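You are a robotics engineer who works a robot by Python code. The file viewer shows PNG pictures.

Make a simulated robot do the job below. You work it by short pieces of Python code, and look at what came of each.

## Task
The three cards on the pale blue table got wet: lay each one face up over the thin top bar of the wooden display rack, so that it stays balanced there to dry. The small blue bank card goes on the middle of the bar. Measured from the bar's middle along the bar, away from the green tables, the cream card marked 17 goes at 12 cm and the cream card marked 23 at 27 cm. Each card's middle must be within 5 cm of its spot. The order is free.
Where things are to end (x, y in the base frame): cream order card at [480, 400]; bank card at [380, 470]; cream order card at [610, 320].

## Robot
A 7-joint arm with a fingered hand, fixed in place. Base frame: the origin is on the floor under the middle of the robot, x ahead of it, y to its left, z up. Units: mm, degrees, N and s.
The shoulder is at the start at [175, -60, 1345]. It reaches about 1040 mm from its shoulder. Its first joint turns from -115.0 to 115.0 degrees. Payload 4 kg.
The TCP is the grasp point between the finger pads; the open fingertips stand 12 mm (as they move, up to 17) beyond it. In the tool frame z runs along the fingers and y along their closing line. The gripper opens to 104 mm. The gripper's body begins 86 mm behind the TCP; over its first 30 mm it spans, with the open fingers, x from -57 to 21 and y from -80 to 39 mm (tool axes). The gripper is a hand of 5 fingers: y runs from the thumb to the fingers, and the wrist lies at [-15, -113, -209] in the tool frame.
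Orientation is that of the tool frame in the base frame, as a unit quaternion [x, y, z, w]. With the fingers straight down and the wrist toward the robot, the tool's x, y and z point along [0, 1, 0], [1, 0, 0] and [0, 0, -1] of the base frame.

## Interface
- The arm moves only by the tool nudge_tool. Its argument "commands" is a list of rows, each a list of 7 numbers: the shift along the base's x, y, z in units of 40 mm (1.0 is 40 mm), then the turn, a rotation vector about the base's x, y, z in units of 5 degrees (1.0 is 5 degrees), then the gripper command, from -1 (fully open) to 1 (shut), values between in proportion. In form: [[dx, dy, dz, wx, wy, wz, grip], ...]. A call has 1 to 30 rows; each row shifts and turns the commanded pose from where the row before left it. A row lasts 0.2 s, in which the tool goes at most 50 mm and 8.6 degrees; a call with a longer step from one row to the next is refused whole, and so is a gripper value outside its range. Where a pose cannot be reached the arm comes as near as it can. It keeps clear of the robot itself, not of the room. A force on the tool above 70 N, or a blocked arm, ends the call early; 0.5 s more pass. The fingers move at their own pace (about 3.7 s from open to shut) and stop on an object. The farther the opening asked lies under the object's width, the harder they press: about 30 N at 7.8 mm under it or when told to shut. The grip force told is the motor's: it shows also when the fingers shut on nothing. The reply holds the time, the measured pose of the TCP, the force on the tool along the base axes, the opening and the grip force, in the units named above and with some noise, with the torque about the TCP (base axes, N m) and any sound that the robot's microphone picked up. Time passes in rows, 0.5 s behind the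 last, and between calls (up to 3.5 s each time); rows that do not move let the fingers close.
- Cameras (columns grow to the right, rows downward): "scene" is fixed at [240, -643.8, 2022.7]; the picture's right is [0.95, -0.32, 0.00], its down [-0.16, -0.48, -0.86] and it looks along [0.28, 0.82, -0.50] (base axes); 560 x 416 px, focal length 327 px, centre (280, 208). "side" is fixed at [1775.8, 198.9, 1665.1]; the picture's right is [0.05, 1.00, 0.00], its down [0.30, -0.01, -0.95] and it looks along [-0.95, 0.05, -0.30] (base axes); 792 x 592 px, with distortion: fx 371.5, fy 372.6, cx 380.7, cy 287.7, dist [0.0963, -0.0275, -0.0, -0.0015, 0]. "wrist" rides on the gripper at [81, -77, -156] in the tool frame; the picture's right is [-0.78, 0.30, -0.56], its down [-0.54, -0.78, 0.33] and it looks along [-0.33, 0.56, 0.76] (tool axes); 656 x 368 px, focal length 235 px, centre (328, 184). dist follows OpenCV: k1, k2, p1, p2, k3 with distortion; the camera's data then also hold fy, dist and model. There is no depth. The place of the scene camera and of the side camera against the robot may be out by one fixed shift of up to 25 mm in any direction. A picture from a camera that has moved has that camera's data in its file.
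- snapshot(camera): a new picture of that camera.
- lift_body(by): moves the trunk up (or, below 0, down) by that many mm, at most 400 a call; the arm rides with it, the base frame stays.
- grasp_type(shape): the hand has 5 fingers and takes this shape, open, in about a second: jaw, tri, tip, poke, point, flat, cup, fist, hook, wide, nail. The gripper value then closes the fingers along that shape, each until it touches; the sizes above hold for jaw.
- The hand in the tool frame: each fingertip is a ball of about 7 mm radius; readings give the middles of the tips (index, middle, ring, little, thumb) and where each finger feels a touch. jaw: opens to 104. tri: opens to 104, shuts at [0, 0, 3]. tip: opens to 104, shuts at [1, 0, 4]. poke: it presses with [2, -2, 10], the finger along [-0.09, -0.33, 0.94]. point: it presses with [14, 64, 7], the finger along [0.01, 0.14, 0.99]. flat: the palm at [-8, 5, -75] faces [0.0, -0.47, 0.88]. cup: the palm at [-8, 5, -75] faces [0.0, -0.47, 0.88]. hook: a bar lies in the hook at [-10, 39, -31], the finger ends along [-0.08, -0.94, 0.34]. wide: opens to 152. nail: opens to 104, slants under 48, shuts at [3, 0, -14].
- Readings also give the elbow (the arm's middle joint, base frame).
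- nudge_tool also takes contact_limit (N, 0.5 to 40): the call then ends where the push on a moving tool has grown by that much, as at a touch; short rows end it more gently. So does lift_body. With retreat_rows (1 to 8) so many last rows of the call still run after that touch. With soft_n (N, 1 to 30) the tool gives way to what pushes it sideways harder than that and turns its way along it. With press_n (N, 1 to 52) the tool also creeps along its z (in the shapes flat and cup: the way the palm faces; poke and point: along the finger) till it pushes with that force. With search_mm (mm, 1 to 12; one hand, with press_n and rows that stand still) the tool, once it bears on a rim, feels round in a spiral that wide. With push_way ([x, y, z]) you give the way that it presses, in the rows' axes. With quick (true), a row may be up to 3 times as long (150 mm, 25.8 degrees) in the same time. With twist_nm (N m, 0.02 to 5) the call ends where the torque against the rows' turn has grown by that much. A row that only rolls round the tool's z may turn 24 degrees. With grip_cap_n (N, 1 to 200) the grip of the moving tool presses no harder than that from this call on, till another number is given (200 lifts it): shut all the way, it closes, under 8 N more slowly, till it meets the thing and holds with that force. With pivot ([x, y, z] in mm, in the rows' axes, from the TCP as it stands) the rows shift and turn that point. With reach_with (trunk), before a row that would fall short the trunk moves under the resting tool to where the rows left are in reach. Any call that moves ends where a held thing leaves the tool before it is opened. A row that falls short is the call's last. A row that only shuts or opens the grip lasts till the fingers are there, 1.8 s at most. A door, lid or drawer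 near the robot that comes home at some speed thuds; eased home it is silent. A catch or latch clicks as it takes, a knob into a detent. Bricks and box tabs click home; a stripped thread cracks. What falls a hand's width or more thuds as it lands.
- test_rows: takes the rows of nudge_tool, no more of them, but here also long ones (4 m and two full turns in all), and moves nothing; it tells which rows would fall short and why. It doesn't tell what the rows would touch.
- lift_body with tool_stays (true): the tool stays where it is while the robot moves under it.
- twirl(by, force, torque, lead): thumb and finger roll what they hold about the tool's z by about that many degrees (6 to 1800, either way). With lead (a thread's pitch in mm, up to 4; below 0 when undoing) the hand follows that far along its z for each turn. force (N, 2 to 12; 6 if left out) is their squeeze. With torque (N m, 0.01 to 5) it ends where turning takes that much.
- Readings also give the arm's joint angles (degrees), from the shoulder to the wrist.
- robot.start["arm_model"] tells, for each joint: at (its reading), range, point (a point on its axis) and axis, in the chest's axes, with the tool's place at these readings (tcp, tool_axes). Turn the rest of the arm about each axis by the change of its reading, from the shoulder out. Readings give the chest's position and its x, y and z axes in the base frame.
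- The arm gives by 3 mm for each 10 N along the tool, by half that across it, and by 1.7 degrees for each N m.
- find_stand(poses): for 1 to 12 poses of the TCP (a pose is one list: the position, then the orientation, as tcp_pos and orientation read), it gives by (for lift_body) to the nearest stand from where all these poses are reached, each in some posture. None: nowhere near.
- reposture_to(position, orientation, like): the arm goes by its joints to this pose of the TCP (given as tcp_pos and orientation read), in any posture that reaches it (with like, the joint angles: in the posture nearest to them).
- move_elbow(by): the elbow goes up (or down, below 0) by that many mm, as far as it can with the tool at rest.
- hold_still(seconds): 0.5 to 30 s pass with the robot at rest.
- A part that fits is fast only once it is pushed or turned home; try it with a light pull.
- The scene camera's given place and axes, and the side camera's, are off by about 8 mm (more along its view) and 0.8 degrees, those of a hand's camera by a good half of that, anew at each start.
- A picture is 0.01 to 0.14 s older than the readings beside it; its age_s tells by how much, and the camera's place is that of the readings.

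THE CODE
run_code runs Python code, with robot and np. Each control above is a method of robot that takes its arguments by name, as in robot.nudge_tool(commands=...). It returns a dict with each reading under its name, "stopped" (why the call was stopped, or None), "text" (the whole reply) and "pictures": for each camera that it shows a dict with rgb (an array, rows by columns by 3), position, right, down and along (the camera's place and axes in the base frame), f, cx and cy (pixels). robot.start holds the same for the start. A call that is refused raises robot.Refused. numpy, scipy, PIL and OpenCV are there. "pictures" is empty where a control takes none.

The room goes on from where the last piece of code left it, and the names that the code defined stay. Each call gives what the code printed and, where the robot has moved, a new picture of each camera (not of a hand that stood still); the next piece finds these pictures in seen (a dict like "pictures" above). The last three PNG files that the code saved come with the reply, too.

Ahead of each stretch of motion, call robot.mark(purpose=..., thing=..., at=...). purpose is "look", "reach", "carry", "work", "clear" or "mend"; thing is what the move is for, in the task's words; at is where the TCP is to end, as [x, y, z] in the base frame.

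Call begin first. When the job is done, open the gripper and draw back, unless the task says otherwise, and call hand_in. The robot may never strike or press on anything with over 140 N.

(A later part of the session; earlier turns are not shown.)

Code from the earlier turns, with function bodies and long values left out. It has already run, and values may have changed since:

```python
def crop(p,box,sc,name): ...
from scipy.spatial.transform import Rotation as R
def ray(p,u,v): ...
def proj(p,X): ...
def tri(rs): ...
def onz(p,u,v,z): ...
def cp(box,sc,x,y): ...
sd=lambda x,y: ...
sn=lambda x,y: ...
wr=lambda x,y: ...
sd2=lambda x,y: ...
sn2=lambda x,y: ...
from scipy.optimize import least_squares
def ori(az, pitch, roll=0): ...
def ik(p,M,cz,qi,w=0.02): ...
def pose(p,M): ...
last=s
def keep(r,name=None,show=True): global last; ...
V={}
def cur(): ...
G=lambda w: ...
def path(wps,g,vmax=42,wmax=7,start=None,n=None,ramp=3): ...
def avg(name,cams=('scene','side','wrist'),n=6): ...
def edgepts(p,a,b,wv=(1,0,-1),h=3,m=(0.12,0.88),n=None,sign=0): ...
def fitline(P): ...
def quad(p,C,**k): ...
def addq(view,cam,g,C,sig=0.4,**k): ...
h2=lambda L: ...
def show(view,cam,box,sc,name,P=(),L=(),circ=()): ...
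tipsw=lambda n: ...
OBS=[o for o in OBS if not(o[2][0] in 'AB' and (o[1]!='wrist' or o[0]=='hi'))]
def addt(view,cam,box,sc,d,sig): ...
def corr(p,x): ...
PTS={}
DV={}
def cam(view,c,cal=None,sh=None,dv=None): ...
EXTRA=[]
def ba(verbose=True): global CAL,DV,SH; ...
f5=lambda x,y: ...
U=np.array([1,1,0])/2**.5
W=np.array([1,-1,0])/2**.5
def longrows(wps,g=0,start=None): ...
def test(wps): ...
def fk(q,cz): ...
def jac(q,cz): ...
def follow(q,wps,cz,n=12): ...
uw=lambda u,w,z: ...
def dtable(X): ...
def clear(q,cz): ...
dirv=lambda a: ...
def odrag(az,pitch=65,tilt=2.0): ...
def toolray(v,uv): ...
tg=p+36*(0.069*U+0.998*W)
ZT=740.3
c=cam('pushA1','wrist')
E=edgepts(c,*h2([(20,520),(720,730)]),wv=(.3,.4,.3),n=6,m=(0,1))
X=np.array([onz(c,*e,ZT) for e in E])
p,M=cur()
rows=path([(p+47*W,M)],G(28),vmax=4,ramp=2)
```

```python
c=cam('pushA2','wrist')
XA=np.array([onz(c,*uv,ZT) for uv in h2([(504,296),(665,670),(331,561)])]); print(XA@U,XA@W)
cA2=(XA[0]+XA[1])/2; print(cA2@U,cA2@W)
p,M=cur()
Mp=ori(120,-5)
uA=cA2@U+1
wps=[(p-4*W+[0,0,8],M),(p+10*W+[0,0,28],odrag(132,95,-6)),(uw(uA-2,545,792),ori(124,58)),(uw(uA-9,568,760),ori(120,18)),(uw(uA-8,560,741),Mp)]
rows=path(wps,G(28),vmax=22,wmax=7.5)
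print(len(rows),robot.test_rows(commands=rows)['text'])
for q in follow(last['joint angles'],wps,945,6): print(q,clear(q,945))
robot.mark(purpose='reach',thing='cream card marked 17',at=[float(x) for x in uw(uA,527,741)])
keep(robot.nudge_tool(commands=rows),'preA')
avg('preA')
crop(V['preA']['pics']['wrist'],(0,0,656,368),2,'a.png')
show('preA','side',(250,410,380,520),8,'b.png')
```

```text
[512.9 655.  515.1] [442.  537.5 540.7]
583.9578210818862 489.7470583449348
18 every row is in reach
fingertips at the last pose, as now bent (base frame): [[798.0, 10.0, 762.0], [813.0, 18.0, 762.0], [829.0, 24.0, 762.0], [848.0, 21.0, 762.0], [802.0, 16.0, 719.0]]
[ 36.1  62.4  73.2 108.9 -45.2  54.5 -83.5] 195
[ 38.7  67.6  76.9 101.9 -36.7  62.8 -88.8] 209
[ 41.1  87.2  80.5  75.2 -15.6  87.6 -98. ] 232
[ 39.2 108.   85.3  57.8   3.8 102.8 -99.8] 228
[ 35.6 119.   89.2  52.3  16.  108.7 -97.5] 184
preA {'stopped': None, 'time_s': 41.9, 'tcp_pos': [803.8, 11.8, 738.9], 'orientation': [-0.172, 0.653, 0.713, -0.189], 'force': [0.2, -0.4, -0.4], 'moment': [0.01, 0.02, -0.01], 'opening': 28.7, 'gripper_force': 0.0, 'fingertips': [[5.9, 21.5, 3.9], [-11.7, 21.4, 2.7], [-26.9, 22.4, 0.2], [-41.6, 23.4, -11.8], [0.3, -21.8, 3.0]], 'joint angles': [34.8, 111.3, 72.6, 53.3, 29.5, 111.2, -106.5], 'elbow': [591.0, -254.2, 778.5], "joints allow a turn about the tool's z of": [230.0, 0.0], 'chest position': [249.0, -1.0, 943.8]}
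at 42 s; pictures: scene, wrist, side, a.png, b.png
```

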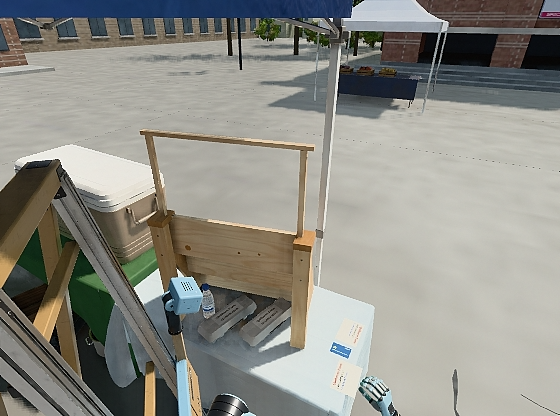

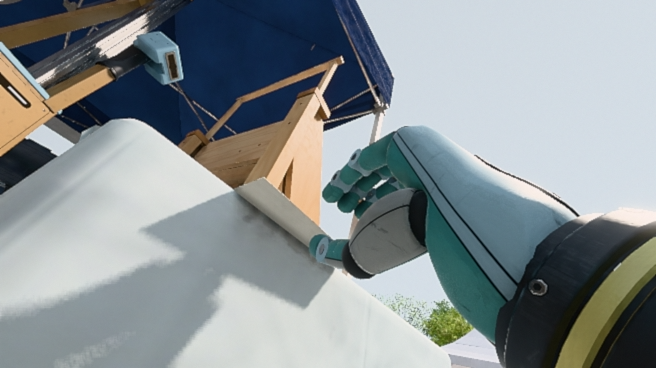

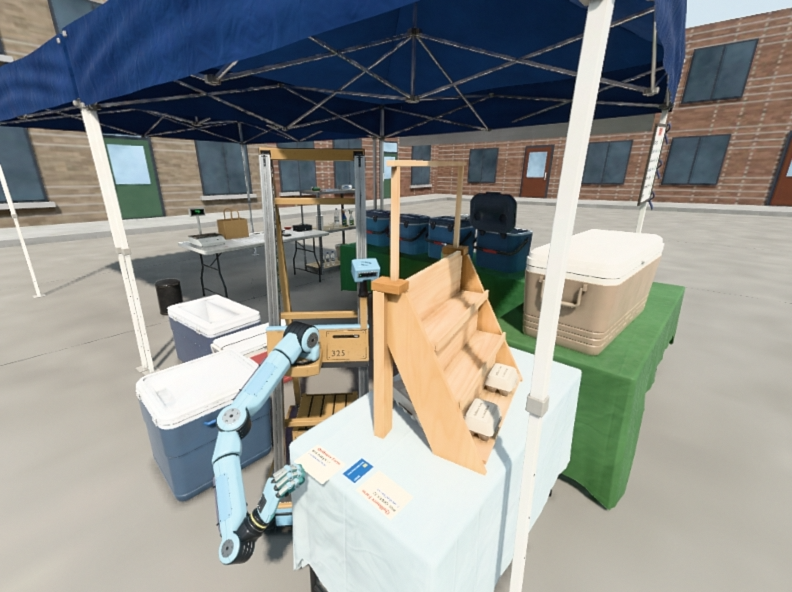

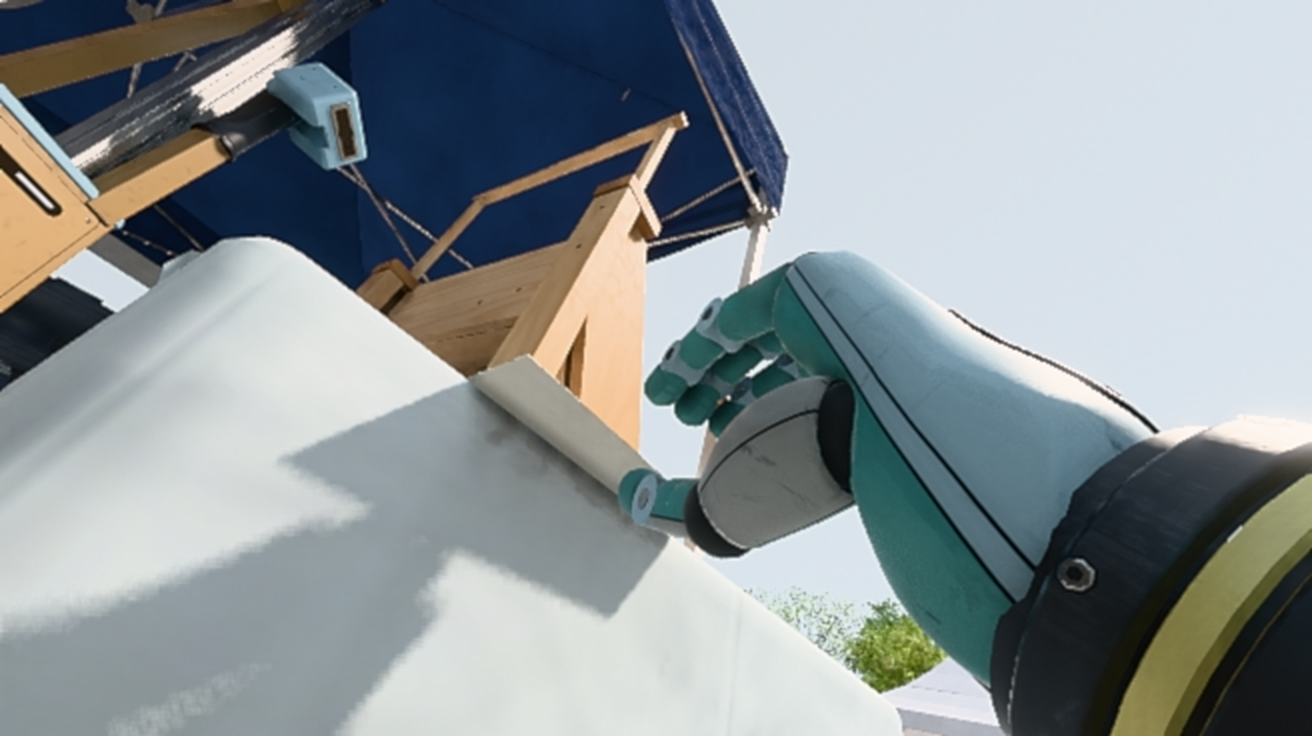

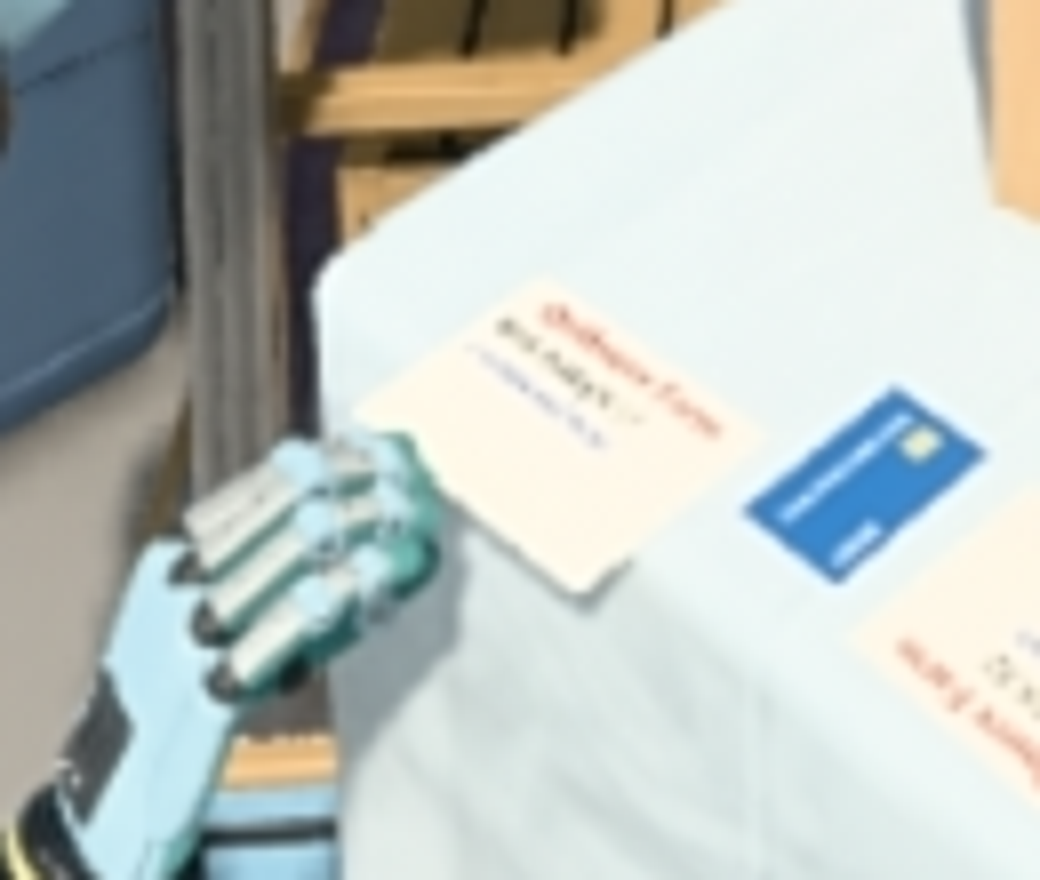

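```python
c=cam('preA','wrist')
for xy in [(527,354),(469,378),(655,470)]:
    X=onz(c,*h2([xy])[0],ZT); print(X@U,X@W)
tg=uw(uA,526.5,741)
rows=path([(tg,Mp)],G(28),vmax=12,ramp=2)
keep(robot.nudge_tool(commands=rows),'inA')
p,M=cur(); print(p@U,p@W)
if not last['stopped'] and 'touch' not in last and np.linalg.norm(p-tg)<3:
    keep(robot.nudge_tool(commands=[[0,0,0,0,0,0,1]]*3,grip_cap_n=10),'gripA')
    avg('gripA')
    crop(V['gripA']['pics']['wrist'],(170,110,450,310),5,'a.png')
    show('gripA','side',(250,410,380,520),8,'b.png')
```

```text
514.7890621562508 547.3424237359995
514.2005587812607 509.62363984026007
593.2492413860975 543.9127990111276
inA {'stopped': None, 'time_s': 43.2, 'tcp_pos': [784.1, 39.6, 743.0], 'orientation': [-0.174, 0.652, 0.713, -0.191], 'force': [0.7, -0.1, 0.5], 'moment': [-0.05, 0.01, -0.01], 'opening': 28.7, 'gripper_force': 0.0, 'fingertips': [[5.9, 21.5, 3.9], [-11.7, 21.4, 2.7], [-26.9, 22.4, 0.2], [-41.6, 23.4, -11.8], [0.3, -21.8, 3.0]], 'joint angles': [36.0, 111.1, 72.0, 60.4, 28.3, 106.6, -109.5], 'elbow': [583.3, -259.5, 781.9], "joints allow a turn about the tool's z of": [230.0, 0.0], 'chest position': [249.0, -0.9, 943.8]}
582.4438556633592 526.4409985933845
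at 43 s; pictures: scene, wrist, side
```

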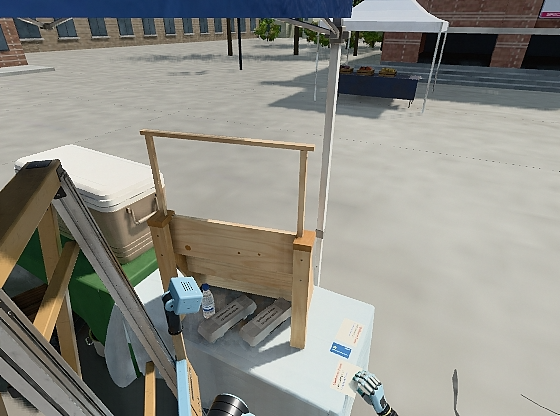

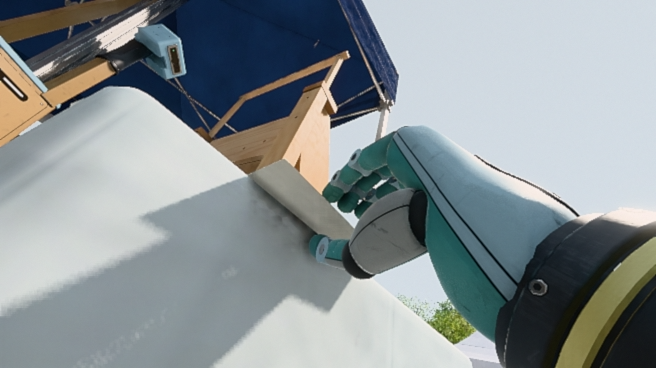

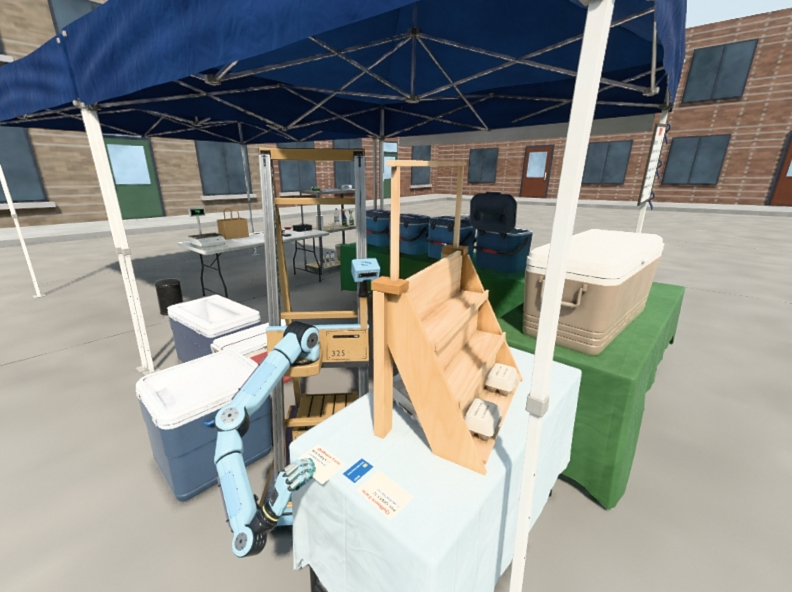

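```python
avg('inA',('wrist',))
crop(V['inA']['pics']['wrist'],(170,110,450,310),5,'a.png')
for n in ('pushA2','preA','inA'):
    p=V[n]['pics']['wrist'];M=V[n]['M']; print(n,M.T@(p['position']-V[n]['p']), V[n]['p'], p['position']-M@np.array([81,-77.5,-156.1]))
c=cam('inA','wrist')
L1=fitline(edgepts(c,(283,159),(248,175),wv=(1,0,-1),h=2)); L2=fitline(edgepts(c,(283,159),(322,195),wv=(1,0,-1),h=2)); x=np.cross(L1,L2); x=x[:2]/x[2]; print(x)
for z in (740,742,744): X=onz(c,*x,z); print(z,X@U,X@W)
```

```text
pushA2 [  82.7  -77.3 -155.1] [742.8  94.5 759.1] [741.7  93.4 757.9]
preA [  82.   -75.5 -157.1] [803.8  11.8 738.9] [803.5  10.2 740.8]
inA [  80.1  -77.9 -155.4] [784.1  39.6 743. ] [784.5  40.7 742.7]
[284.1 157.5]
740 515.5827286907784 543.7965423274516
742 516.5653047549026 541.6008361343572
744 517.5478808190269 539.4051299412631
at 43 s; pictures: a.png
```

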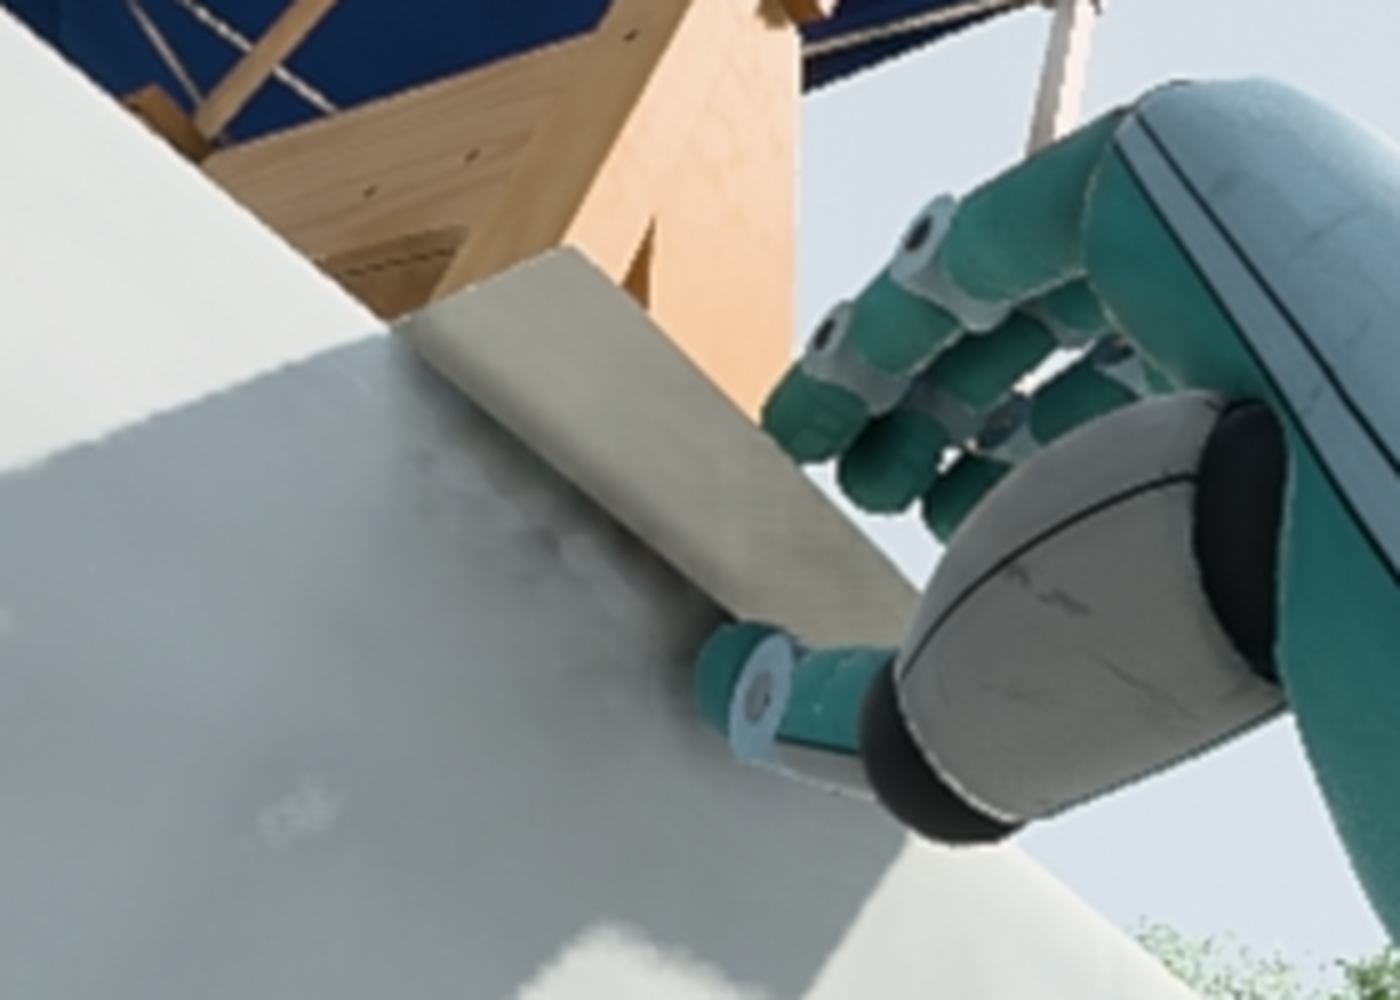

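```python
CO=np.array([81,-77.5,-156.1])
for n in V:
    p=V[n]['pics']['wrist'];M=V[n]['M']; a=p['position']-M@CO; b=V[n]['p']; print(n,np.array([a@U,a@W,a[2]]),np.array([b@U,b@W,b[2]]))
keep(robot.nudge_tool(commands=[[0,0,0,0,0,0,1]]*3,grip_cap_n=10),'gripA')
avg('gripA')
crop(V['gripA']['pics']['wrist'],(170,110,450,310),5,'a.png')
show('gripA','side',(250,410,380,520),8,'b.png')
```

```text
start [ 572.7  730.6 1295.7] [ 573.4  729.9 1294.7]
hi [ 581.5  428.6 1252. ] [ 582.8  428.9 1251.9]
overA [579.8 429.3 851.9] [583.2 427.9 853.2]
nearA [593.  417.  758.6] [591.9 416.7 759.4]
onA [592.5 416.2 752.3] [592.  416.9 753.1]
dragA [570.8 473.6 750.8] [570.4 473.5 751.7]
onA2 [564.4 476.6 724.4] [565.8 474.3 723.6]
dragA2 [541.3 547.5 722.9] [539.9 547.1 723.4]
hookA [589.9 375.7 758.5] [589.7 375.  757.5]
pushA1 [591.6 411.1 759.1] [593.6 410.5 759.1]
pushA2 [590.5 458.5 757.9] [592.1 458.4 759.1]
preA [575.4 560.9 740.8] [576.7 560.  738.9]
inA [583.5 526.  742.7] [582.4 526.4 743. ]
gripA {'stopped': None, 'time_s': 45.4, 'tcp_pos': [784.5, 40.0, 742.7], 'orientation': [-0.174, 0.653, 0.712, -0.191], 'force': [1.2, 0.1, 0.1], 'mean force': [-0.08, -0.09, 0.0], 'moment': [0.03, 0.01, 0.01], 'opening': 0.2, 'gripper_force': 9.7, 'fingertips': [[6.2, 1.6, 4.5], [-10.4, 2.9, 3.2], [-27.1, 2.5, 1.2], [-42.7, 2.2, -11.8], [0.0, -8.9, 2.7]], 'touch': [[5.8, -2.4, 4.4], [-10.8, -2.9, 3.1], [-25.8, -2.4, 1.6], None, [-0.2, -3.4, 3.5]], 'joint angles': [35.9, 111.1, 72.0, 60.3, 28.3, 106.6, -109.5], 'elbow': [587.3, -257.4, 780.5], "joints allow a turn about the tool's z of": [230.0, 0.0], 'chest position': [249.0, -0.9, 943.8]}
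at 45 s; pictures: scene, wrist, side, a.png, b.png
```

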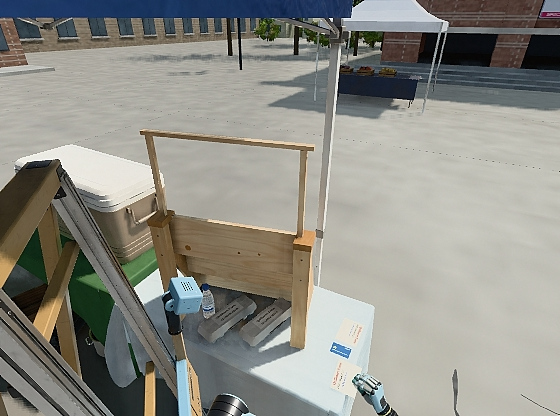

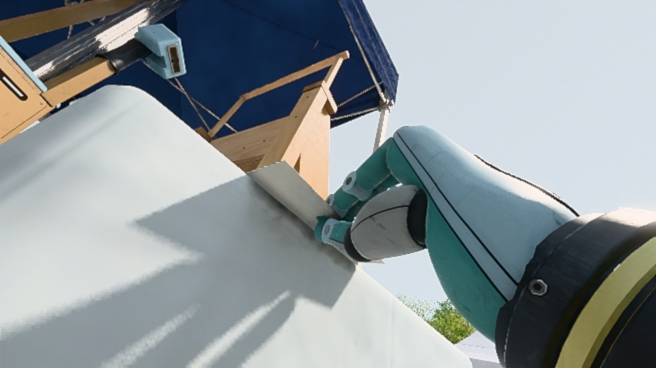

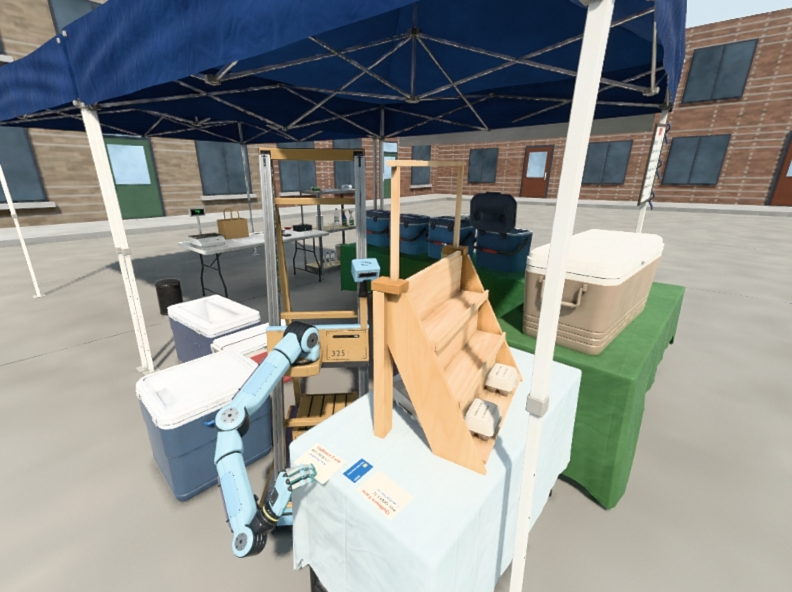

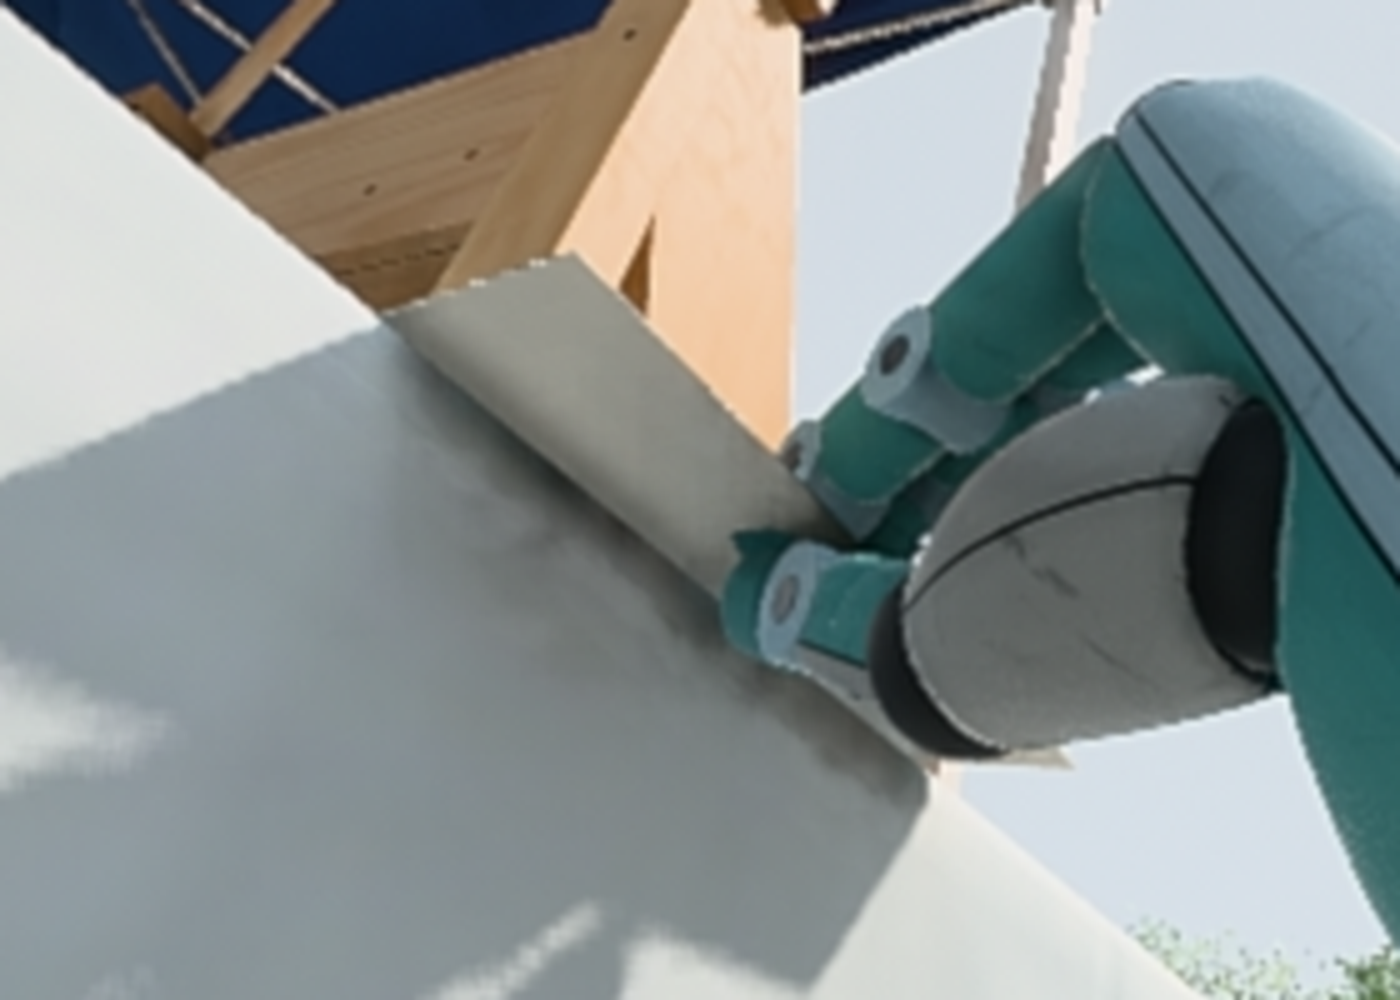

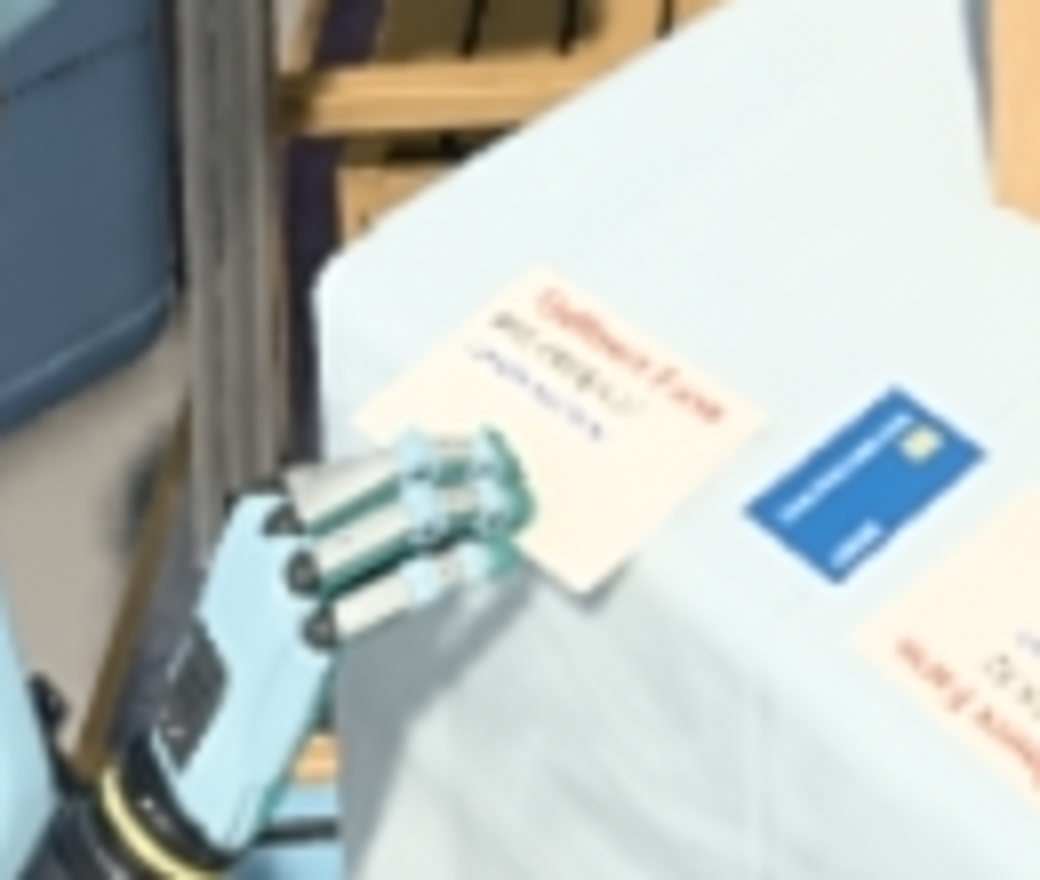

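```python
for c_ in ('scene','side'):
    pass
V['bg']=dict(V['gripA']); V['bg']['pics']=dict(V['gripA']['pics']); avg('bg',('scene','side'),12)
cs,cd=cam('bg','scene'),cam('bg','side')
BP={}
for n,a,b in [('near end top robot side',sd2(188,143),sn2(1134,193)),('near end bottom robot side',sd2(188,183),sn2(1133,216)),('far end top far side',sd2(745,150),sn2(103,85)),('post near top',sd2(250,186),sn2(1075,210)),('post far top',sd2(707,182),sn2(143,122))]:
    X,e=tri([ray(cd,*a),ray(cs,*b)]); print(n,X,e); BP[n]=X
show('bg','side',(378,150,418,180),24,'a.png')
show('bg','scene',(285,135,325,165),24,'b.png')
show('preA','wrist',(220,40,360,130),9,'c.png')
```

```text
near end top robot side [ 656.3  287.8 1667.3] [0.3, 0.3]
near end bottom robot side [ 656.8  288.2 1653.3] [0.6, 0.6]
far end top far side [ 131.9  656.7 1669.4] [0.6, 0.6]
post near top [ 634.2  314.9 1651.2] [0.4, 0.4]
post far top [ 152.2  630.1 1652.1] [0.7, 0.7]
at 45 s; pictures: a.png, b.png, c.png
```

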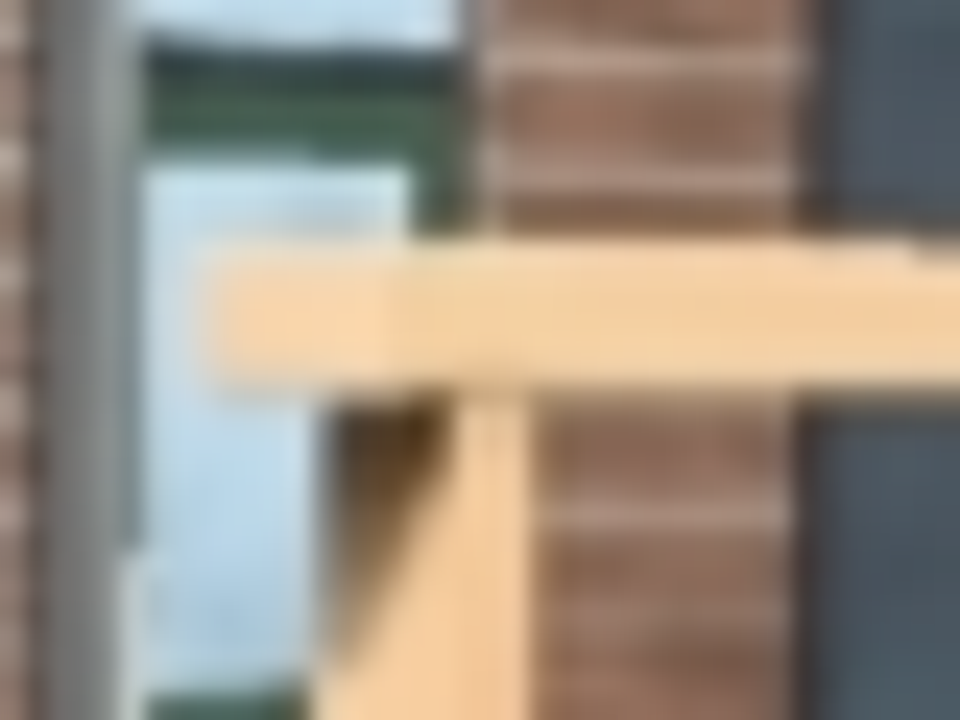

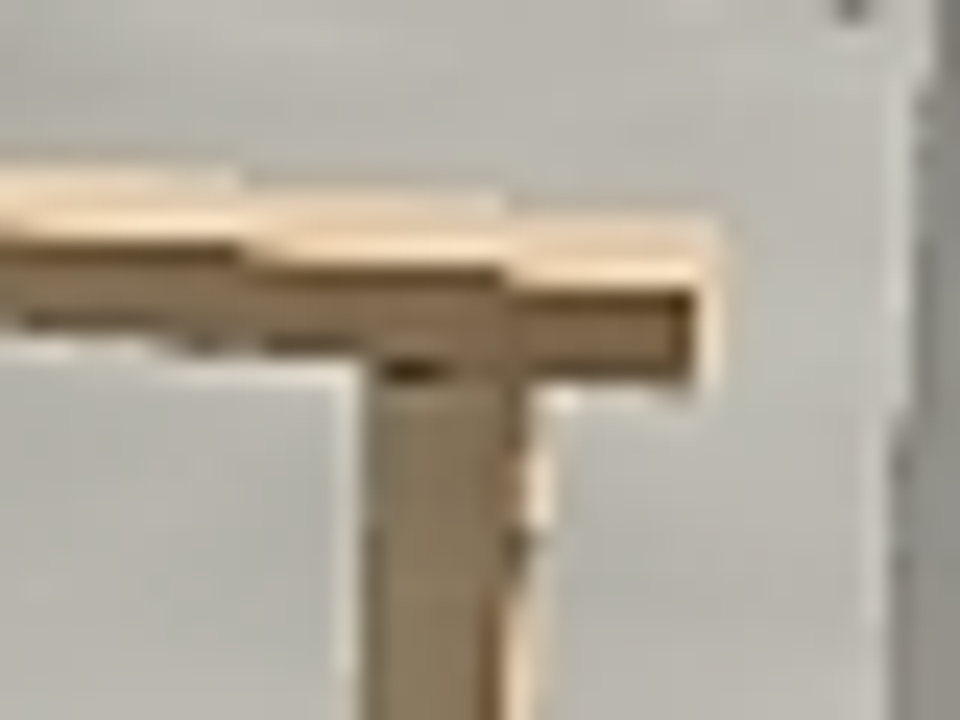

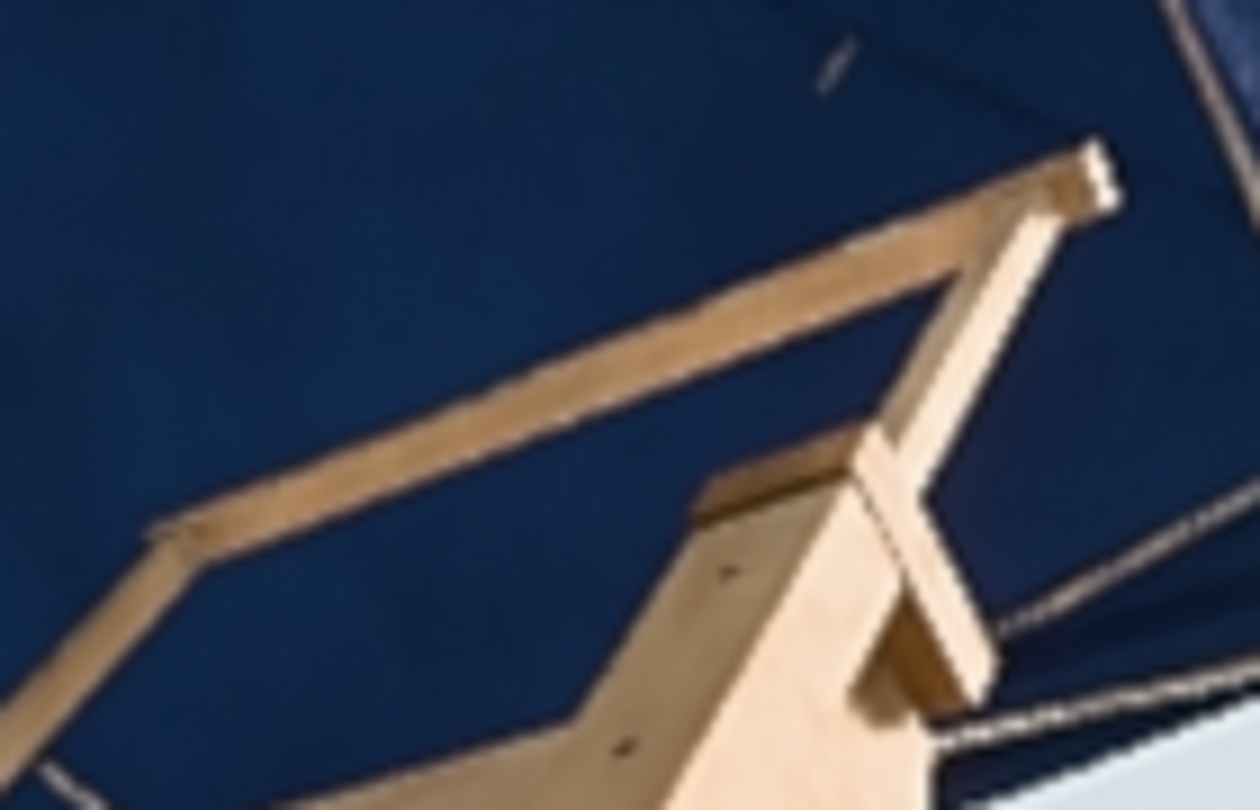

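```python
def cur():
    M=R.from_quat(last['orientation']).as_matrix(); p=np.array(last['tcp_pos'],float)
    w=last['pictures'].get('wrist') if last.get('pictures') else None
    if w is not None: p=0.5*p+0.5*(np.array(w['position'])-M@CO)
    return p,M
NB=dirv(57.3); SB=dirv(-32.7)
p,M=cur()
wps=[(p+[0,0,22]+2*W,ori(120,-5)),(p+[0,0,90]+8*W,ori(114,-4)),((775,25,1050),ori(82,-2)),((725,50,1360),ori(55,-1)),((600,140,1610),ori(43,0))]
rows=path(wps,1,vmax=40,wmax=6,ramp=5)
print(len(rows),robot.test_rows(commands=rows)['text'])
more=[((490,255,1705),ori(41,0)),((464,375,1672),ori(41,0))]
test(wps+more)
for q in follow(last['joint angles'],wps+more,945,6): print(q,fk(q,945)[2][3],clear(q,945))
```

```text
28 would fall short: row 26, 27, 28 (row 26: joint 3, 7 at its end (1 is at the shoulder); short by 24.0 mm and 1.0 degrees; the last pose is in reach with the trunk moved by 100.0 mm; with reach_with the robot looks for a place from which the rows are in reach)
fingertips at the last pose, as now bent (base frame): [[601.0, 149.0, 1612.0], [612.0, 136.0, 1613.0], [621.0, 123.0, 1612.0], [622.0, 103.0, 1612.0], [604.0, 144.0, 1601.0]]
would fall short: row 5, 6, 7 (row 5: joint 3 at its end (1 is at the shoulder); short by 32.0 mm and 1.0 degrees; another posture of the arm reaches the last pose; with reach_with the robot looks for a place from which the rows are in reach)

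[  37.2  109.6   72.4   63.    29.1  105.  -108.9] [ 585.9 -268.1  792.5] 168
[  43.3  104.3   74.4   74.3   31.9   94.5 -110.8] [ 571.3 -311.4  831.1] 172
[  63.8   93.1   90.2  109.6   50.4   50.2 -129.7] [ 470.3 -421.6  923. ] 250
[ 57.2  85.7 135.2 118.4  16.4 -14.4 -87.3] [ 499.  -397.7 1005.9] 365
[ 70.5  43.5 149.3  97.   42.6 -26.4 -83.7] [ 355.6 -304.1 1276.8] 365
[ 78.5  22.4 161.6  77.8  63.9 -31.8 -95.1] [ 284.8 -180.6 1352. ] 365
[ 76.8  10.8 160.4  76.2  56.  -37.6 -81.8] [ 270.1  -97.6 1369.1] 365
at 45 s; pictures: scene, wrist, side
```

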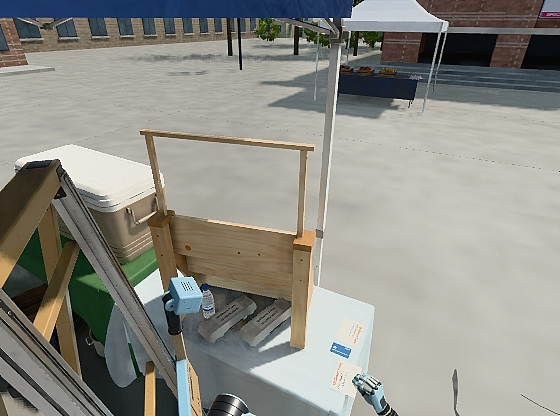

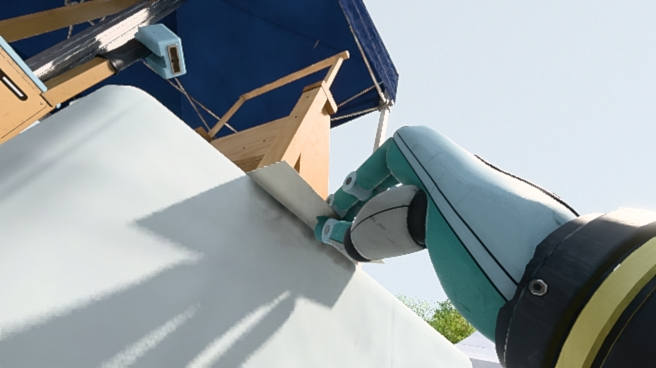

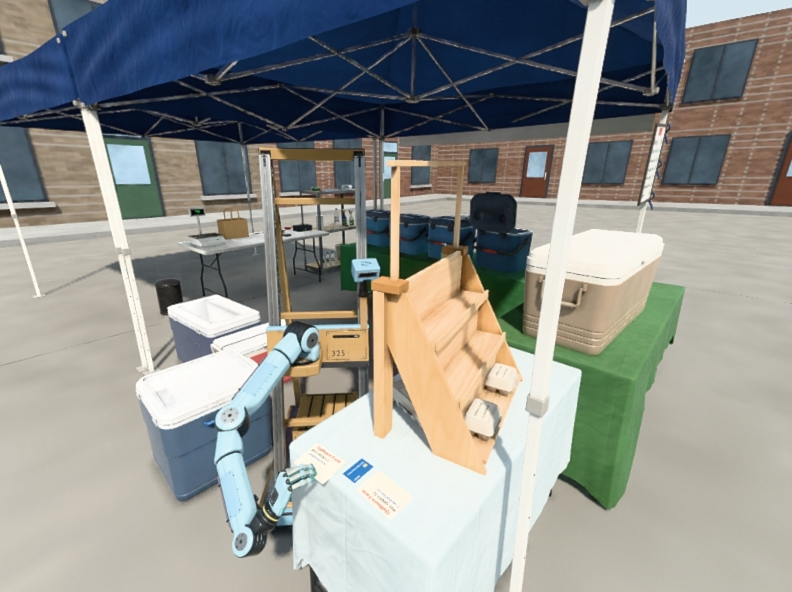

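```python
def ikj(p,M,cz,qi,j,val):
    idx=[i for i in range(7) if i!=j]
    def full(x): q=np.zeros(7);q[idx]=x;q[j]=val;return q
    def f(x):
        P,Q,_=fk(full(x),cz); return np.r_[P-p,R.from_matrix(Q@M.T).as_rotvec()*300]
    r=least_squares(f,np.array(qi,float)[idx]); return full(r.x),np.linalg.norm(r.fun)
for n,p_,az in (('via',(610,150,1620),45),('pre17',(440,320,1705),41),('17',(464,375,1672),41),('bank',(368,448,1672),42),('23',(592,295,1672),44)):
    print(n); q=np.array([60,20,140,76,50,-30,-80.])
    for j3 in (140,120,100,80,60,40,20):
        q,e=ikj(np.array(p_,float),ori(az,0),945,q,2,j3); print('  ',q,round(e,1),fk(q,945)[2][3])
```

```text
via
   [ 79.1  34.9 140.   91.   -0.6 -14.7 -28.7] 31.7 [ 313.5 -267.7 1311. ]
   [ 84.2  19.4 120.   75.4 -72.1 -27.3  62.2] 100.4 [ 294.  -177.2 1352.1]
   [ 86.5   5.5 100.   62.1 -78.5 -41.6  91.7] 124.5 [ 288.6  -90.5 1368.3]
   [ 86.5  -5.5  80.   62.1 -63.1 -53.3  97.2] 124.5 [ 284.5  -22.8 1368.2]
   [ 84.2 -19.4  60.   75.3 -40.2 -64.9  95.6] 100.5 [ 269.5   66.1 1352. ]
   [ 79.1 -34.9  40.   90.9 -32.4 -68.9 104.5] 31.9 [ 231.7  159.3 1310.7]
   [ 25.6 -23.8  20.   93.7 -48.  -46.8  81. ] 0.0 [ 129.8   12.5 1348.4]
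pre17
   [  10.3   27.   140.    71.9   42.   -61.3 -116.5] 12.0 [ 414.4  -63.3 1337.4]
   [   6.9   13.6  120.    55.2   58.5  -52.7 -116.2] 59.6 [ 331.5  -34.5 1362.4]
   [   6.1    4.   100.    46.6   81.6  -43.6 -120.2] 73.1 [ 274.   -22.4 1369. ]
   [   6.1   -4.    80.    46.6  101.4  -34.6 -120.6] 73.1 [ 229.2  -17.5 1368.9]
   [   6.9  -13.6   60.    55.1  114.4  -22.1 -113.1] 59.6 [ 171.7  -15.1 1362.2]
   [   9.8  -26.8   40.    71.9  141.4   -0.5 -119.8] 12.2 [  90.3   -5.9 1337.6]
   [-44.3 -16.4  20.   74.1  74.3 -22.2 -82.5] 0.0 [ 178.3 -107.5 1362.9]
17
   [ 43.6  15.2 140.   76.2  51.3 -45.3 -90.3] 0.0 [ 324.3  -97.  1362.7]
   [ 11.9  17.4 120.   68.5  47.2 -52.1 -99.7] 32.1 [ 359.9  -47.5 1356.2]
   [ 10.6   5.3 100.   60.1  64.2 -41.8 -96.6] 54.9 [ 286.4  -26.4 1368.4]
   [ 10.6  -5.3  80.   60.1  78.2 -30.5 -90.1] 54.9 [ 222.9  -14.5 1368.3]
   [ 11.9 -17.4  60.   68.5  75.9 -16.4 -66.8] 32.2 [ 149.2   -3.  1356. ]
   [-16.5 -15.3  40.   76.1  60.5 -20.1 -59.7] 0.0 [ 161.5  -57.7 1362.5]
   [-49.  -10.9  20.   76.2  59.9 -28.3 -71.1] 0.0 [ 208.8  -82.7 1368.9]
bank
   [ 43.9   2.  140.   67.7  59.4 -47.4 -89.6] 0.0 [ 253.7  -29.6 1370.3]
   [ 21.2   3.2 120.   67.7  57.8 -49.  -90.9] 0.0 [ 263.7  -28.3 1370. ]
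   [ -4.2   6.  100.   66.2  55.  -52.2 -94.3] 5.3 [ 281.5  -17.1 1368. ]
   [ -4.2  -5.9  80.   66.1  68.  -40.5 -85.5] 5.3 [ 207.6  -22.5 1367.9]
   [-29.1  -3.3  60.   67.7  63.8 -43.2 -86.4] 0.0 [ 226.9  -30.9 1369.9]
   [-51.8  -2.   40.   67.7  62.2 -44.8 -87.6] 0.0 [ 237.   -30.8 1370.3]
   [-73.   -1.6  20.   67.7  61.4 -45.6 -88.2] 0.0 [ 241.9  -30.6 1370.4]
23
   [ 72.1  17.6 140.   77.2  39.3 -20.1 -62.1] 0.0 [ 302.  -145.2 1359.1]
   [ 46.4  17.1 120.   67.5  46.1 -19.  -75.4] 42.3 [ 345.2 -111.6 1356.8]
   [ 46.7   5.1 100.   57.9  56.3  -4.7 -65.7] 65.7 [ 297.   -54.4 1368.5]
   [  46.7   -5.1   80.    57.9  114.7    7.3 -104.6] 65.7 [ 255.    -9.8 1368.4]
   [  46.4  -17.1   60.    67.4  132.8   20.5 -102.8] 42.4 [ 199.7   41.2 1356.6]
   [  19.9  -17.6   40.    77.2  140.7   20.  -117.8] 0.0 [ 163.    -1.2 1358.8]
   [ -15.5  -12.2   20.    77.2  160.8   14.1 -152.6] 0.0 [ 192.9  -59.9 1367.8]
at 45 s; pictures: none, as the robot has not moved
```

```python
def minj3(p,M,cz):
    q=np.array([45,15,140,70,50,-40,-85.]);best=None
    for j3 in range(170,89,-2):
        q2,e=ikj(p,M,cz,q,2,j3)
        if e<0.5: best=q2
        elif best is not None: break
    return best
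sn_=lambda s_,n_,z: s_*SB+n_*NB+np.array([0,0,z])
for cz in (945,890):
    print(cz)
    for n,p_,az in (('via',sn_(520,470,1600),45),('via2',sn_(400,510,1700),42),('via3',sn_(300,520,1705),42),('pre17',sn_(187,520,1700),41),('back17',sn_(187,525,1670),41),('17',sn_(187,568,1672),41),('prebank',sn_(67,535,1700),42),('bank',sn_(67,575,1672),42),('23',sn_(337,568,1672),44),('back23',sn_(337,525,1672),44)):
        print('  ',n,p_,minj3(p_,ori(az,0),cz))
p,M=cur()
wps=[(p+[0,0,22]+2*W,ori(120,-5)),(p+[0,0,90]+8*W,ori(114,-4)),((790,50,1050),ori(85,-2)),((790,90,1360),ori(60,-1)),(sn_(520,480,1620),ori(46,0))]
more=[(sn_(400,520,1700),ori(42,0)),(sn_(300,530,1705),ori(41,0)),(sn_(187,530,1700),ori(41,0)),(sn_(187,568,1672),ori(41,0)),(sn_(187,525,1670),ori(41,0)),(sn_(300,520,1670),ori(41,0)),(sn_(400,510,1670),ori(41,0))]
test(wps+more)
for cz in (945,890):
    qq=np.array(last['joint angles'])
    for q in follow(qq,wps+more,cz,6): print(q,fk(q,cz)[2][3],clear(q,cz))
```

```text
945
   via [ 691.5  114.6 1600. ] [ 74.   39.4 134.   90.3  -1.2 -12.9 -33.4]
   via2 [ 612.1  213.1 1700. ] [ 60.2  28.2 140.   73.9  57.9 -22.3 -96.8]
   via3 [ 533.4  275.5 1705. ] [  43.4   27.2  144.    74.4   54.3  -39.5 -104.9]
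   pre17 [ 438.3  336.6 1700. ] [  12.1   26.9  140.    73.8   42.5  -60.7 -114.3]
   back17 [ 441.   340.8 1670. ] [  23.1   26.   142.    80.7   44.   -59.3 -105.1]
   17 [ 464.2  377.  1672. ] [  20.4   22.2  132.    75.9   44.5  -53.6 -100.1]
   prebank [ 345.4  414.  1700. ] [  -8.4   14.3  116.    64.6   46.9  -61.1 -108.5]
   bank [ 367.   447.7 1672. ] [  1.8   7.4 108.   67.8  53.2 -53.2 -94.6]
   23 [ 590.4  295.9 1672. ] [  32.    33.9  136.    77.2   44.4  -38.6 -102. ]
   back23 [ 567.2  259.7 1672. ] [  37.4   36.4  144.    81.5   47.3  -41.4 -105.7]
890
   via [ 691.5  114.6 1600. ] [ 74.2  34.2 134.   79.8   5.6  -6.  -36.4]
   via2 [ 612.1  213.1 1700. ] [  48.    24.7  136.    58.8   77.9  -24.2 -123.2]
   via3 [ 533.4  275.5 1705. ] [  48.6   17.7  140.    58.9   73.1  -30.8 -115.2]
   pre17 [ 438.3  336.6 1700. ] [  -5.9   24.4  134.    57.8   41.4  -59.3 -127.7]
   back17 [ 441.   340.8 1670. ] [  21.2   19.3  138.    66.7   51.9  -52.9 -111.7]
   17 [ 464.2  377.  1672. ] [  19.8   13.4  124.    61.2   57.2  -44.4 -105.8]
   prebank [ 345.4  414.  1700. ] [ -41.3   13.7   90.    45.4   49.4  -56.7 -121.7]
   bank [ 367.   447.7 1672. ] [  25.6  -15.5   90.    50.6  100.5  -27.5 -102.2]
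   23 [ 590.4  295.9 1672. ] [  36.    23.5  130.    63.4   60.2  -28.9 -107. ]
   back23 [ 567.2  259.7 1672. ] [  34.3   30.3  142.    68.1   57.4  -37.8 -116. ]
every row is in reach

[  37.2  109.6   72.4   63.    29.1  105.  -108.9] [ 585.9 -268.1  792.5] 168
[  43.3  104.3   74.4   74.3   31.9   94.5 -110.8] [ 571.3 -311.4  831.1] 172
[  59.    92.7   90.   105.7   49.7   51.8 -127.9] [ 500.  -401.8  926.1] 249
[  25.9  101.9  156.6  106.9   68.5  -30.8 -165. ] [ 634.7 -229.7  894.7] 238
[  19.8   65.6  162.    85.3   48.9  -48.7 -146.5] [ 600.3 -173.2 1155.5] 364
[  10.2   48.6  154.4   73.    39.8  -53.5 -138.7] [ 540.3  -94.5 1253.1] 365
[   4.2   41.4  148.3   73.4   34.9  -59.9 -130.8] [ 503.4  -57.1 1286.1] 365
[  -3.8   33.   139.5   72.9   33.2  -66.4 -123.2] [ 450.8  -19.7 1317.8] 365
[  -5.3   35.5  134.9   75.9   29.9  -65.9 -118.6] [ 467.3  -10.4 1307.2] 365
[  -1.    35.9  141.7   80.7   31.5  -70.2 -120.4] [ 470.2  -30.6 1307.6] 365
[   7.    45.4  150.4   82.9   33.   -64.1 -127.6] [ 525.4  -73.7 1268.2] 365
[  12.5   52.2  155.6   81.3   37.2  -57.3 -135.4] [ 556.3 -111.  1234.5] 365
[  41.1  105.4   73.6   72.5   31.1   99.3 -108.4] [ 589.  -297.3  767.7] 168
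[  46.1  100.2   76.4   81.3   34.5   89.9 -109.9] [ 574.1 -331.9  806.7] 172
[  59.9   88.4   94.   107.4   54.2   49.2 -126.8] [ 504.6 -406.   905.4] 249
[  55.9   69.6  124.   102.1  118.9   11.9 -178.5] [ 503.4 -363.4 1059.5] 330
[  72.9   30.5  130.3   74.   145.6    3.5 -172.9] [ 343.3 -234.5 1269.1] 330
[  94.9   10.2  142.8   57.7  155.7   -3.3 -164.4] [ 277.6 -104.7 1313.5] 330
[ 163.5   10.   206.1   57.8  140.3   -5.7 -137.6] [ 215.6  -52.9 1314.3] 330
[ 188.2   17.4  230.9   56.7  134.5  -11.8 -124.5] [ 160.4  -13.5 1302.6] 330
[ 201.6   21.6  235.4   61.3  135.8   -5.1 -116.3] [ 144.    21.6 1292.9] 330
[ 187.9   23.7  223.3   66.7  135.8   -4.8 -118.2] [ 118.6  -12.  1290.2] 330
[ 172.8   17.   206.3   69.6  132.5    2.9 -121.4] [ 165.9  -52.6 1306.3] 330
[ 143.8   12.   176.5   68.1  115.2    7.7 -111. ] [ 219.   -90.  1313.5] 330
at 45 s; pictures: scene, wrist, side
```

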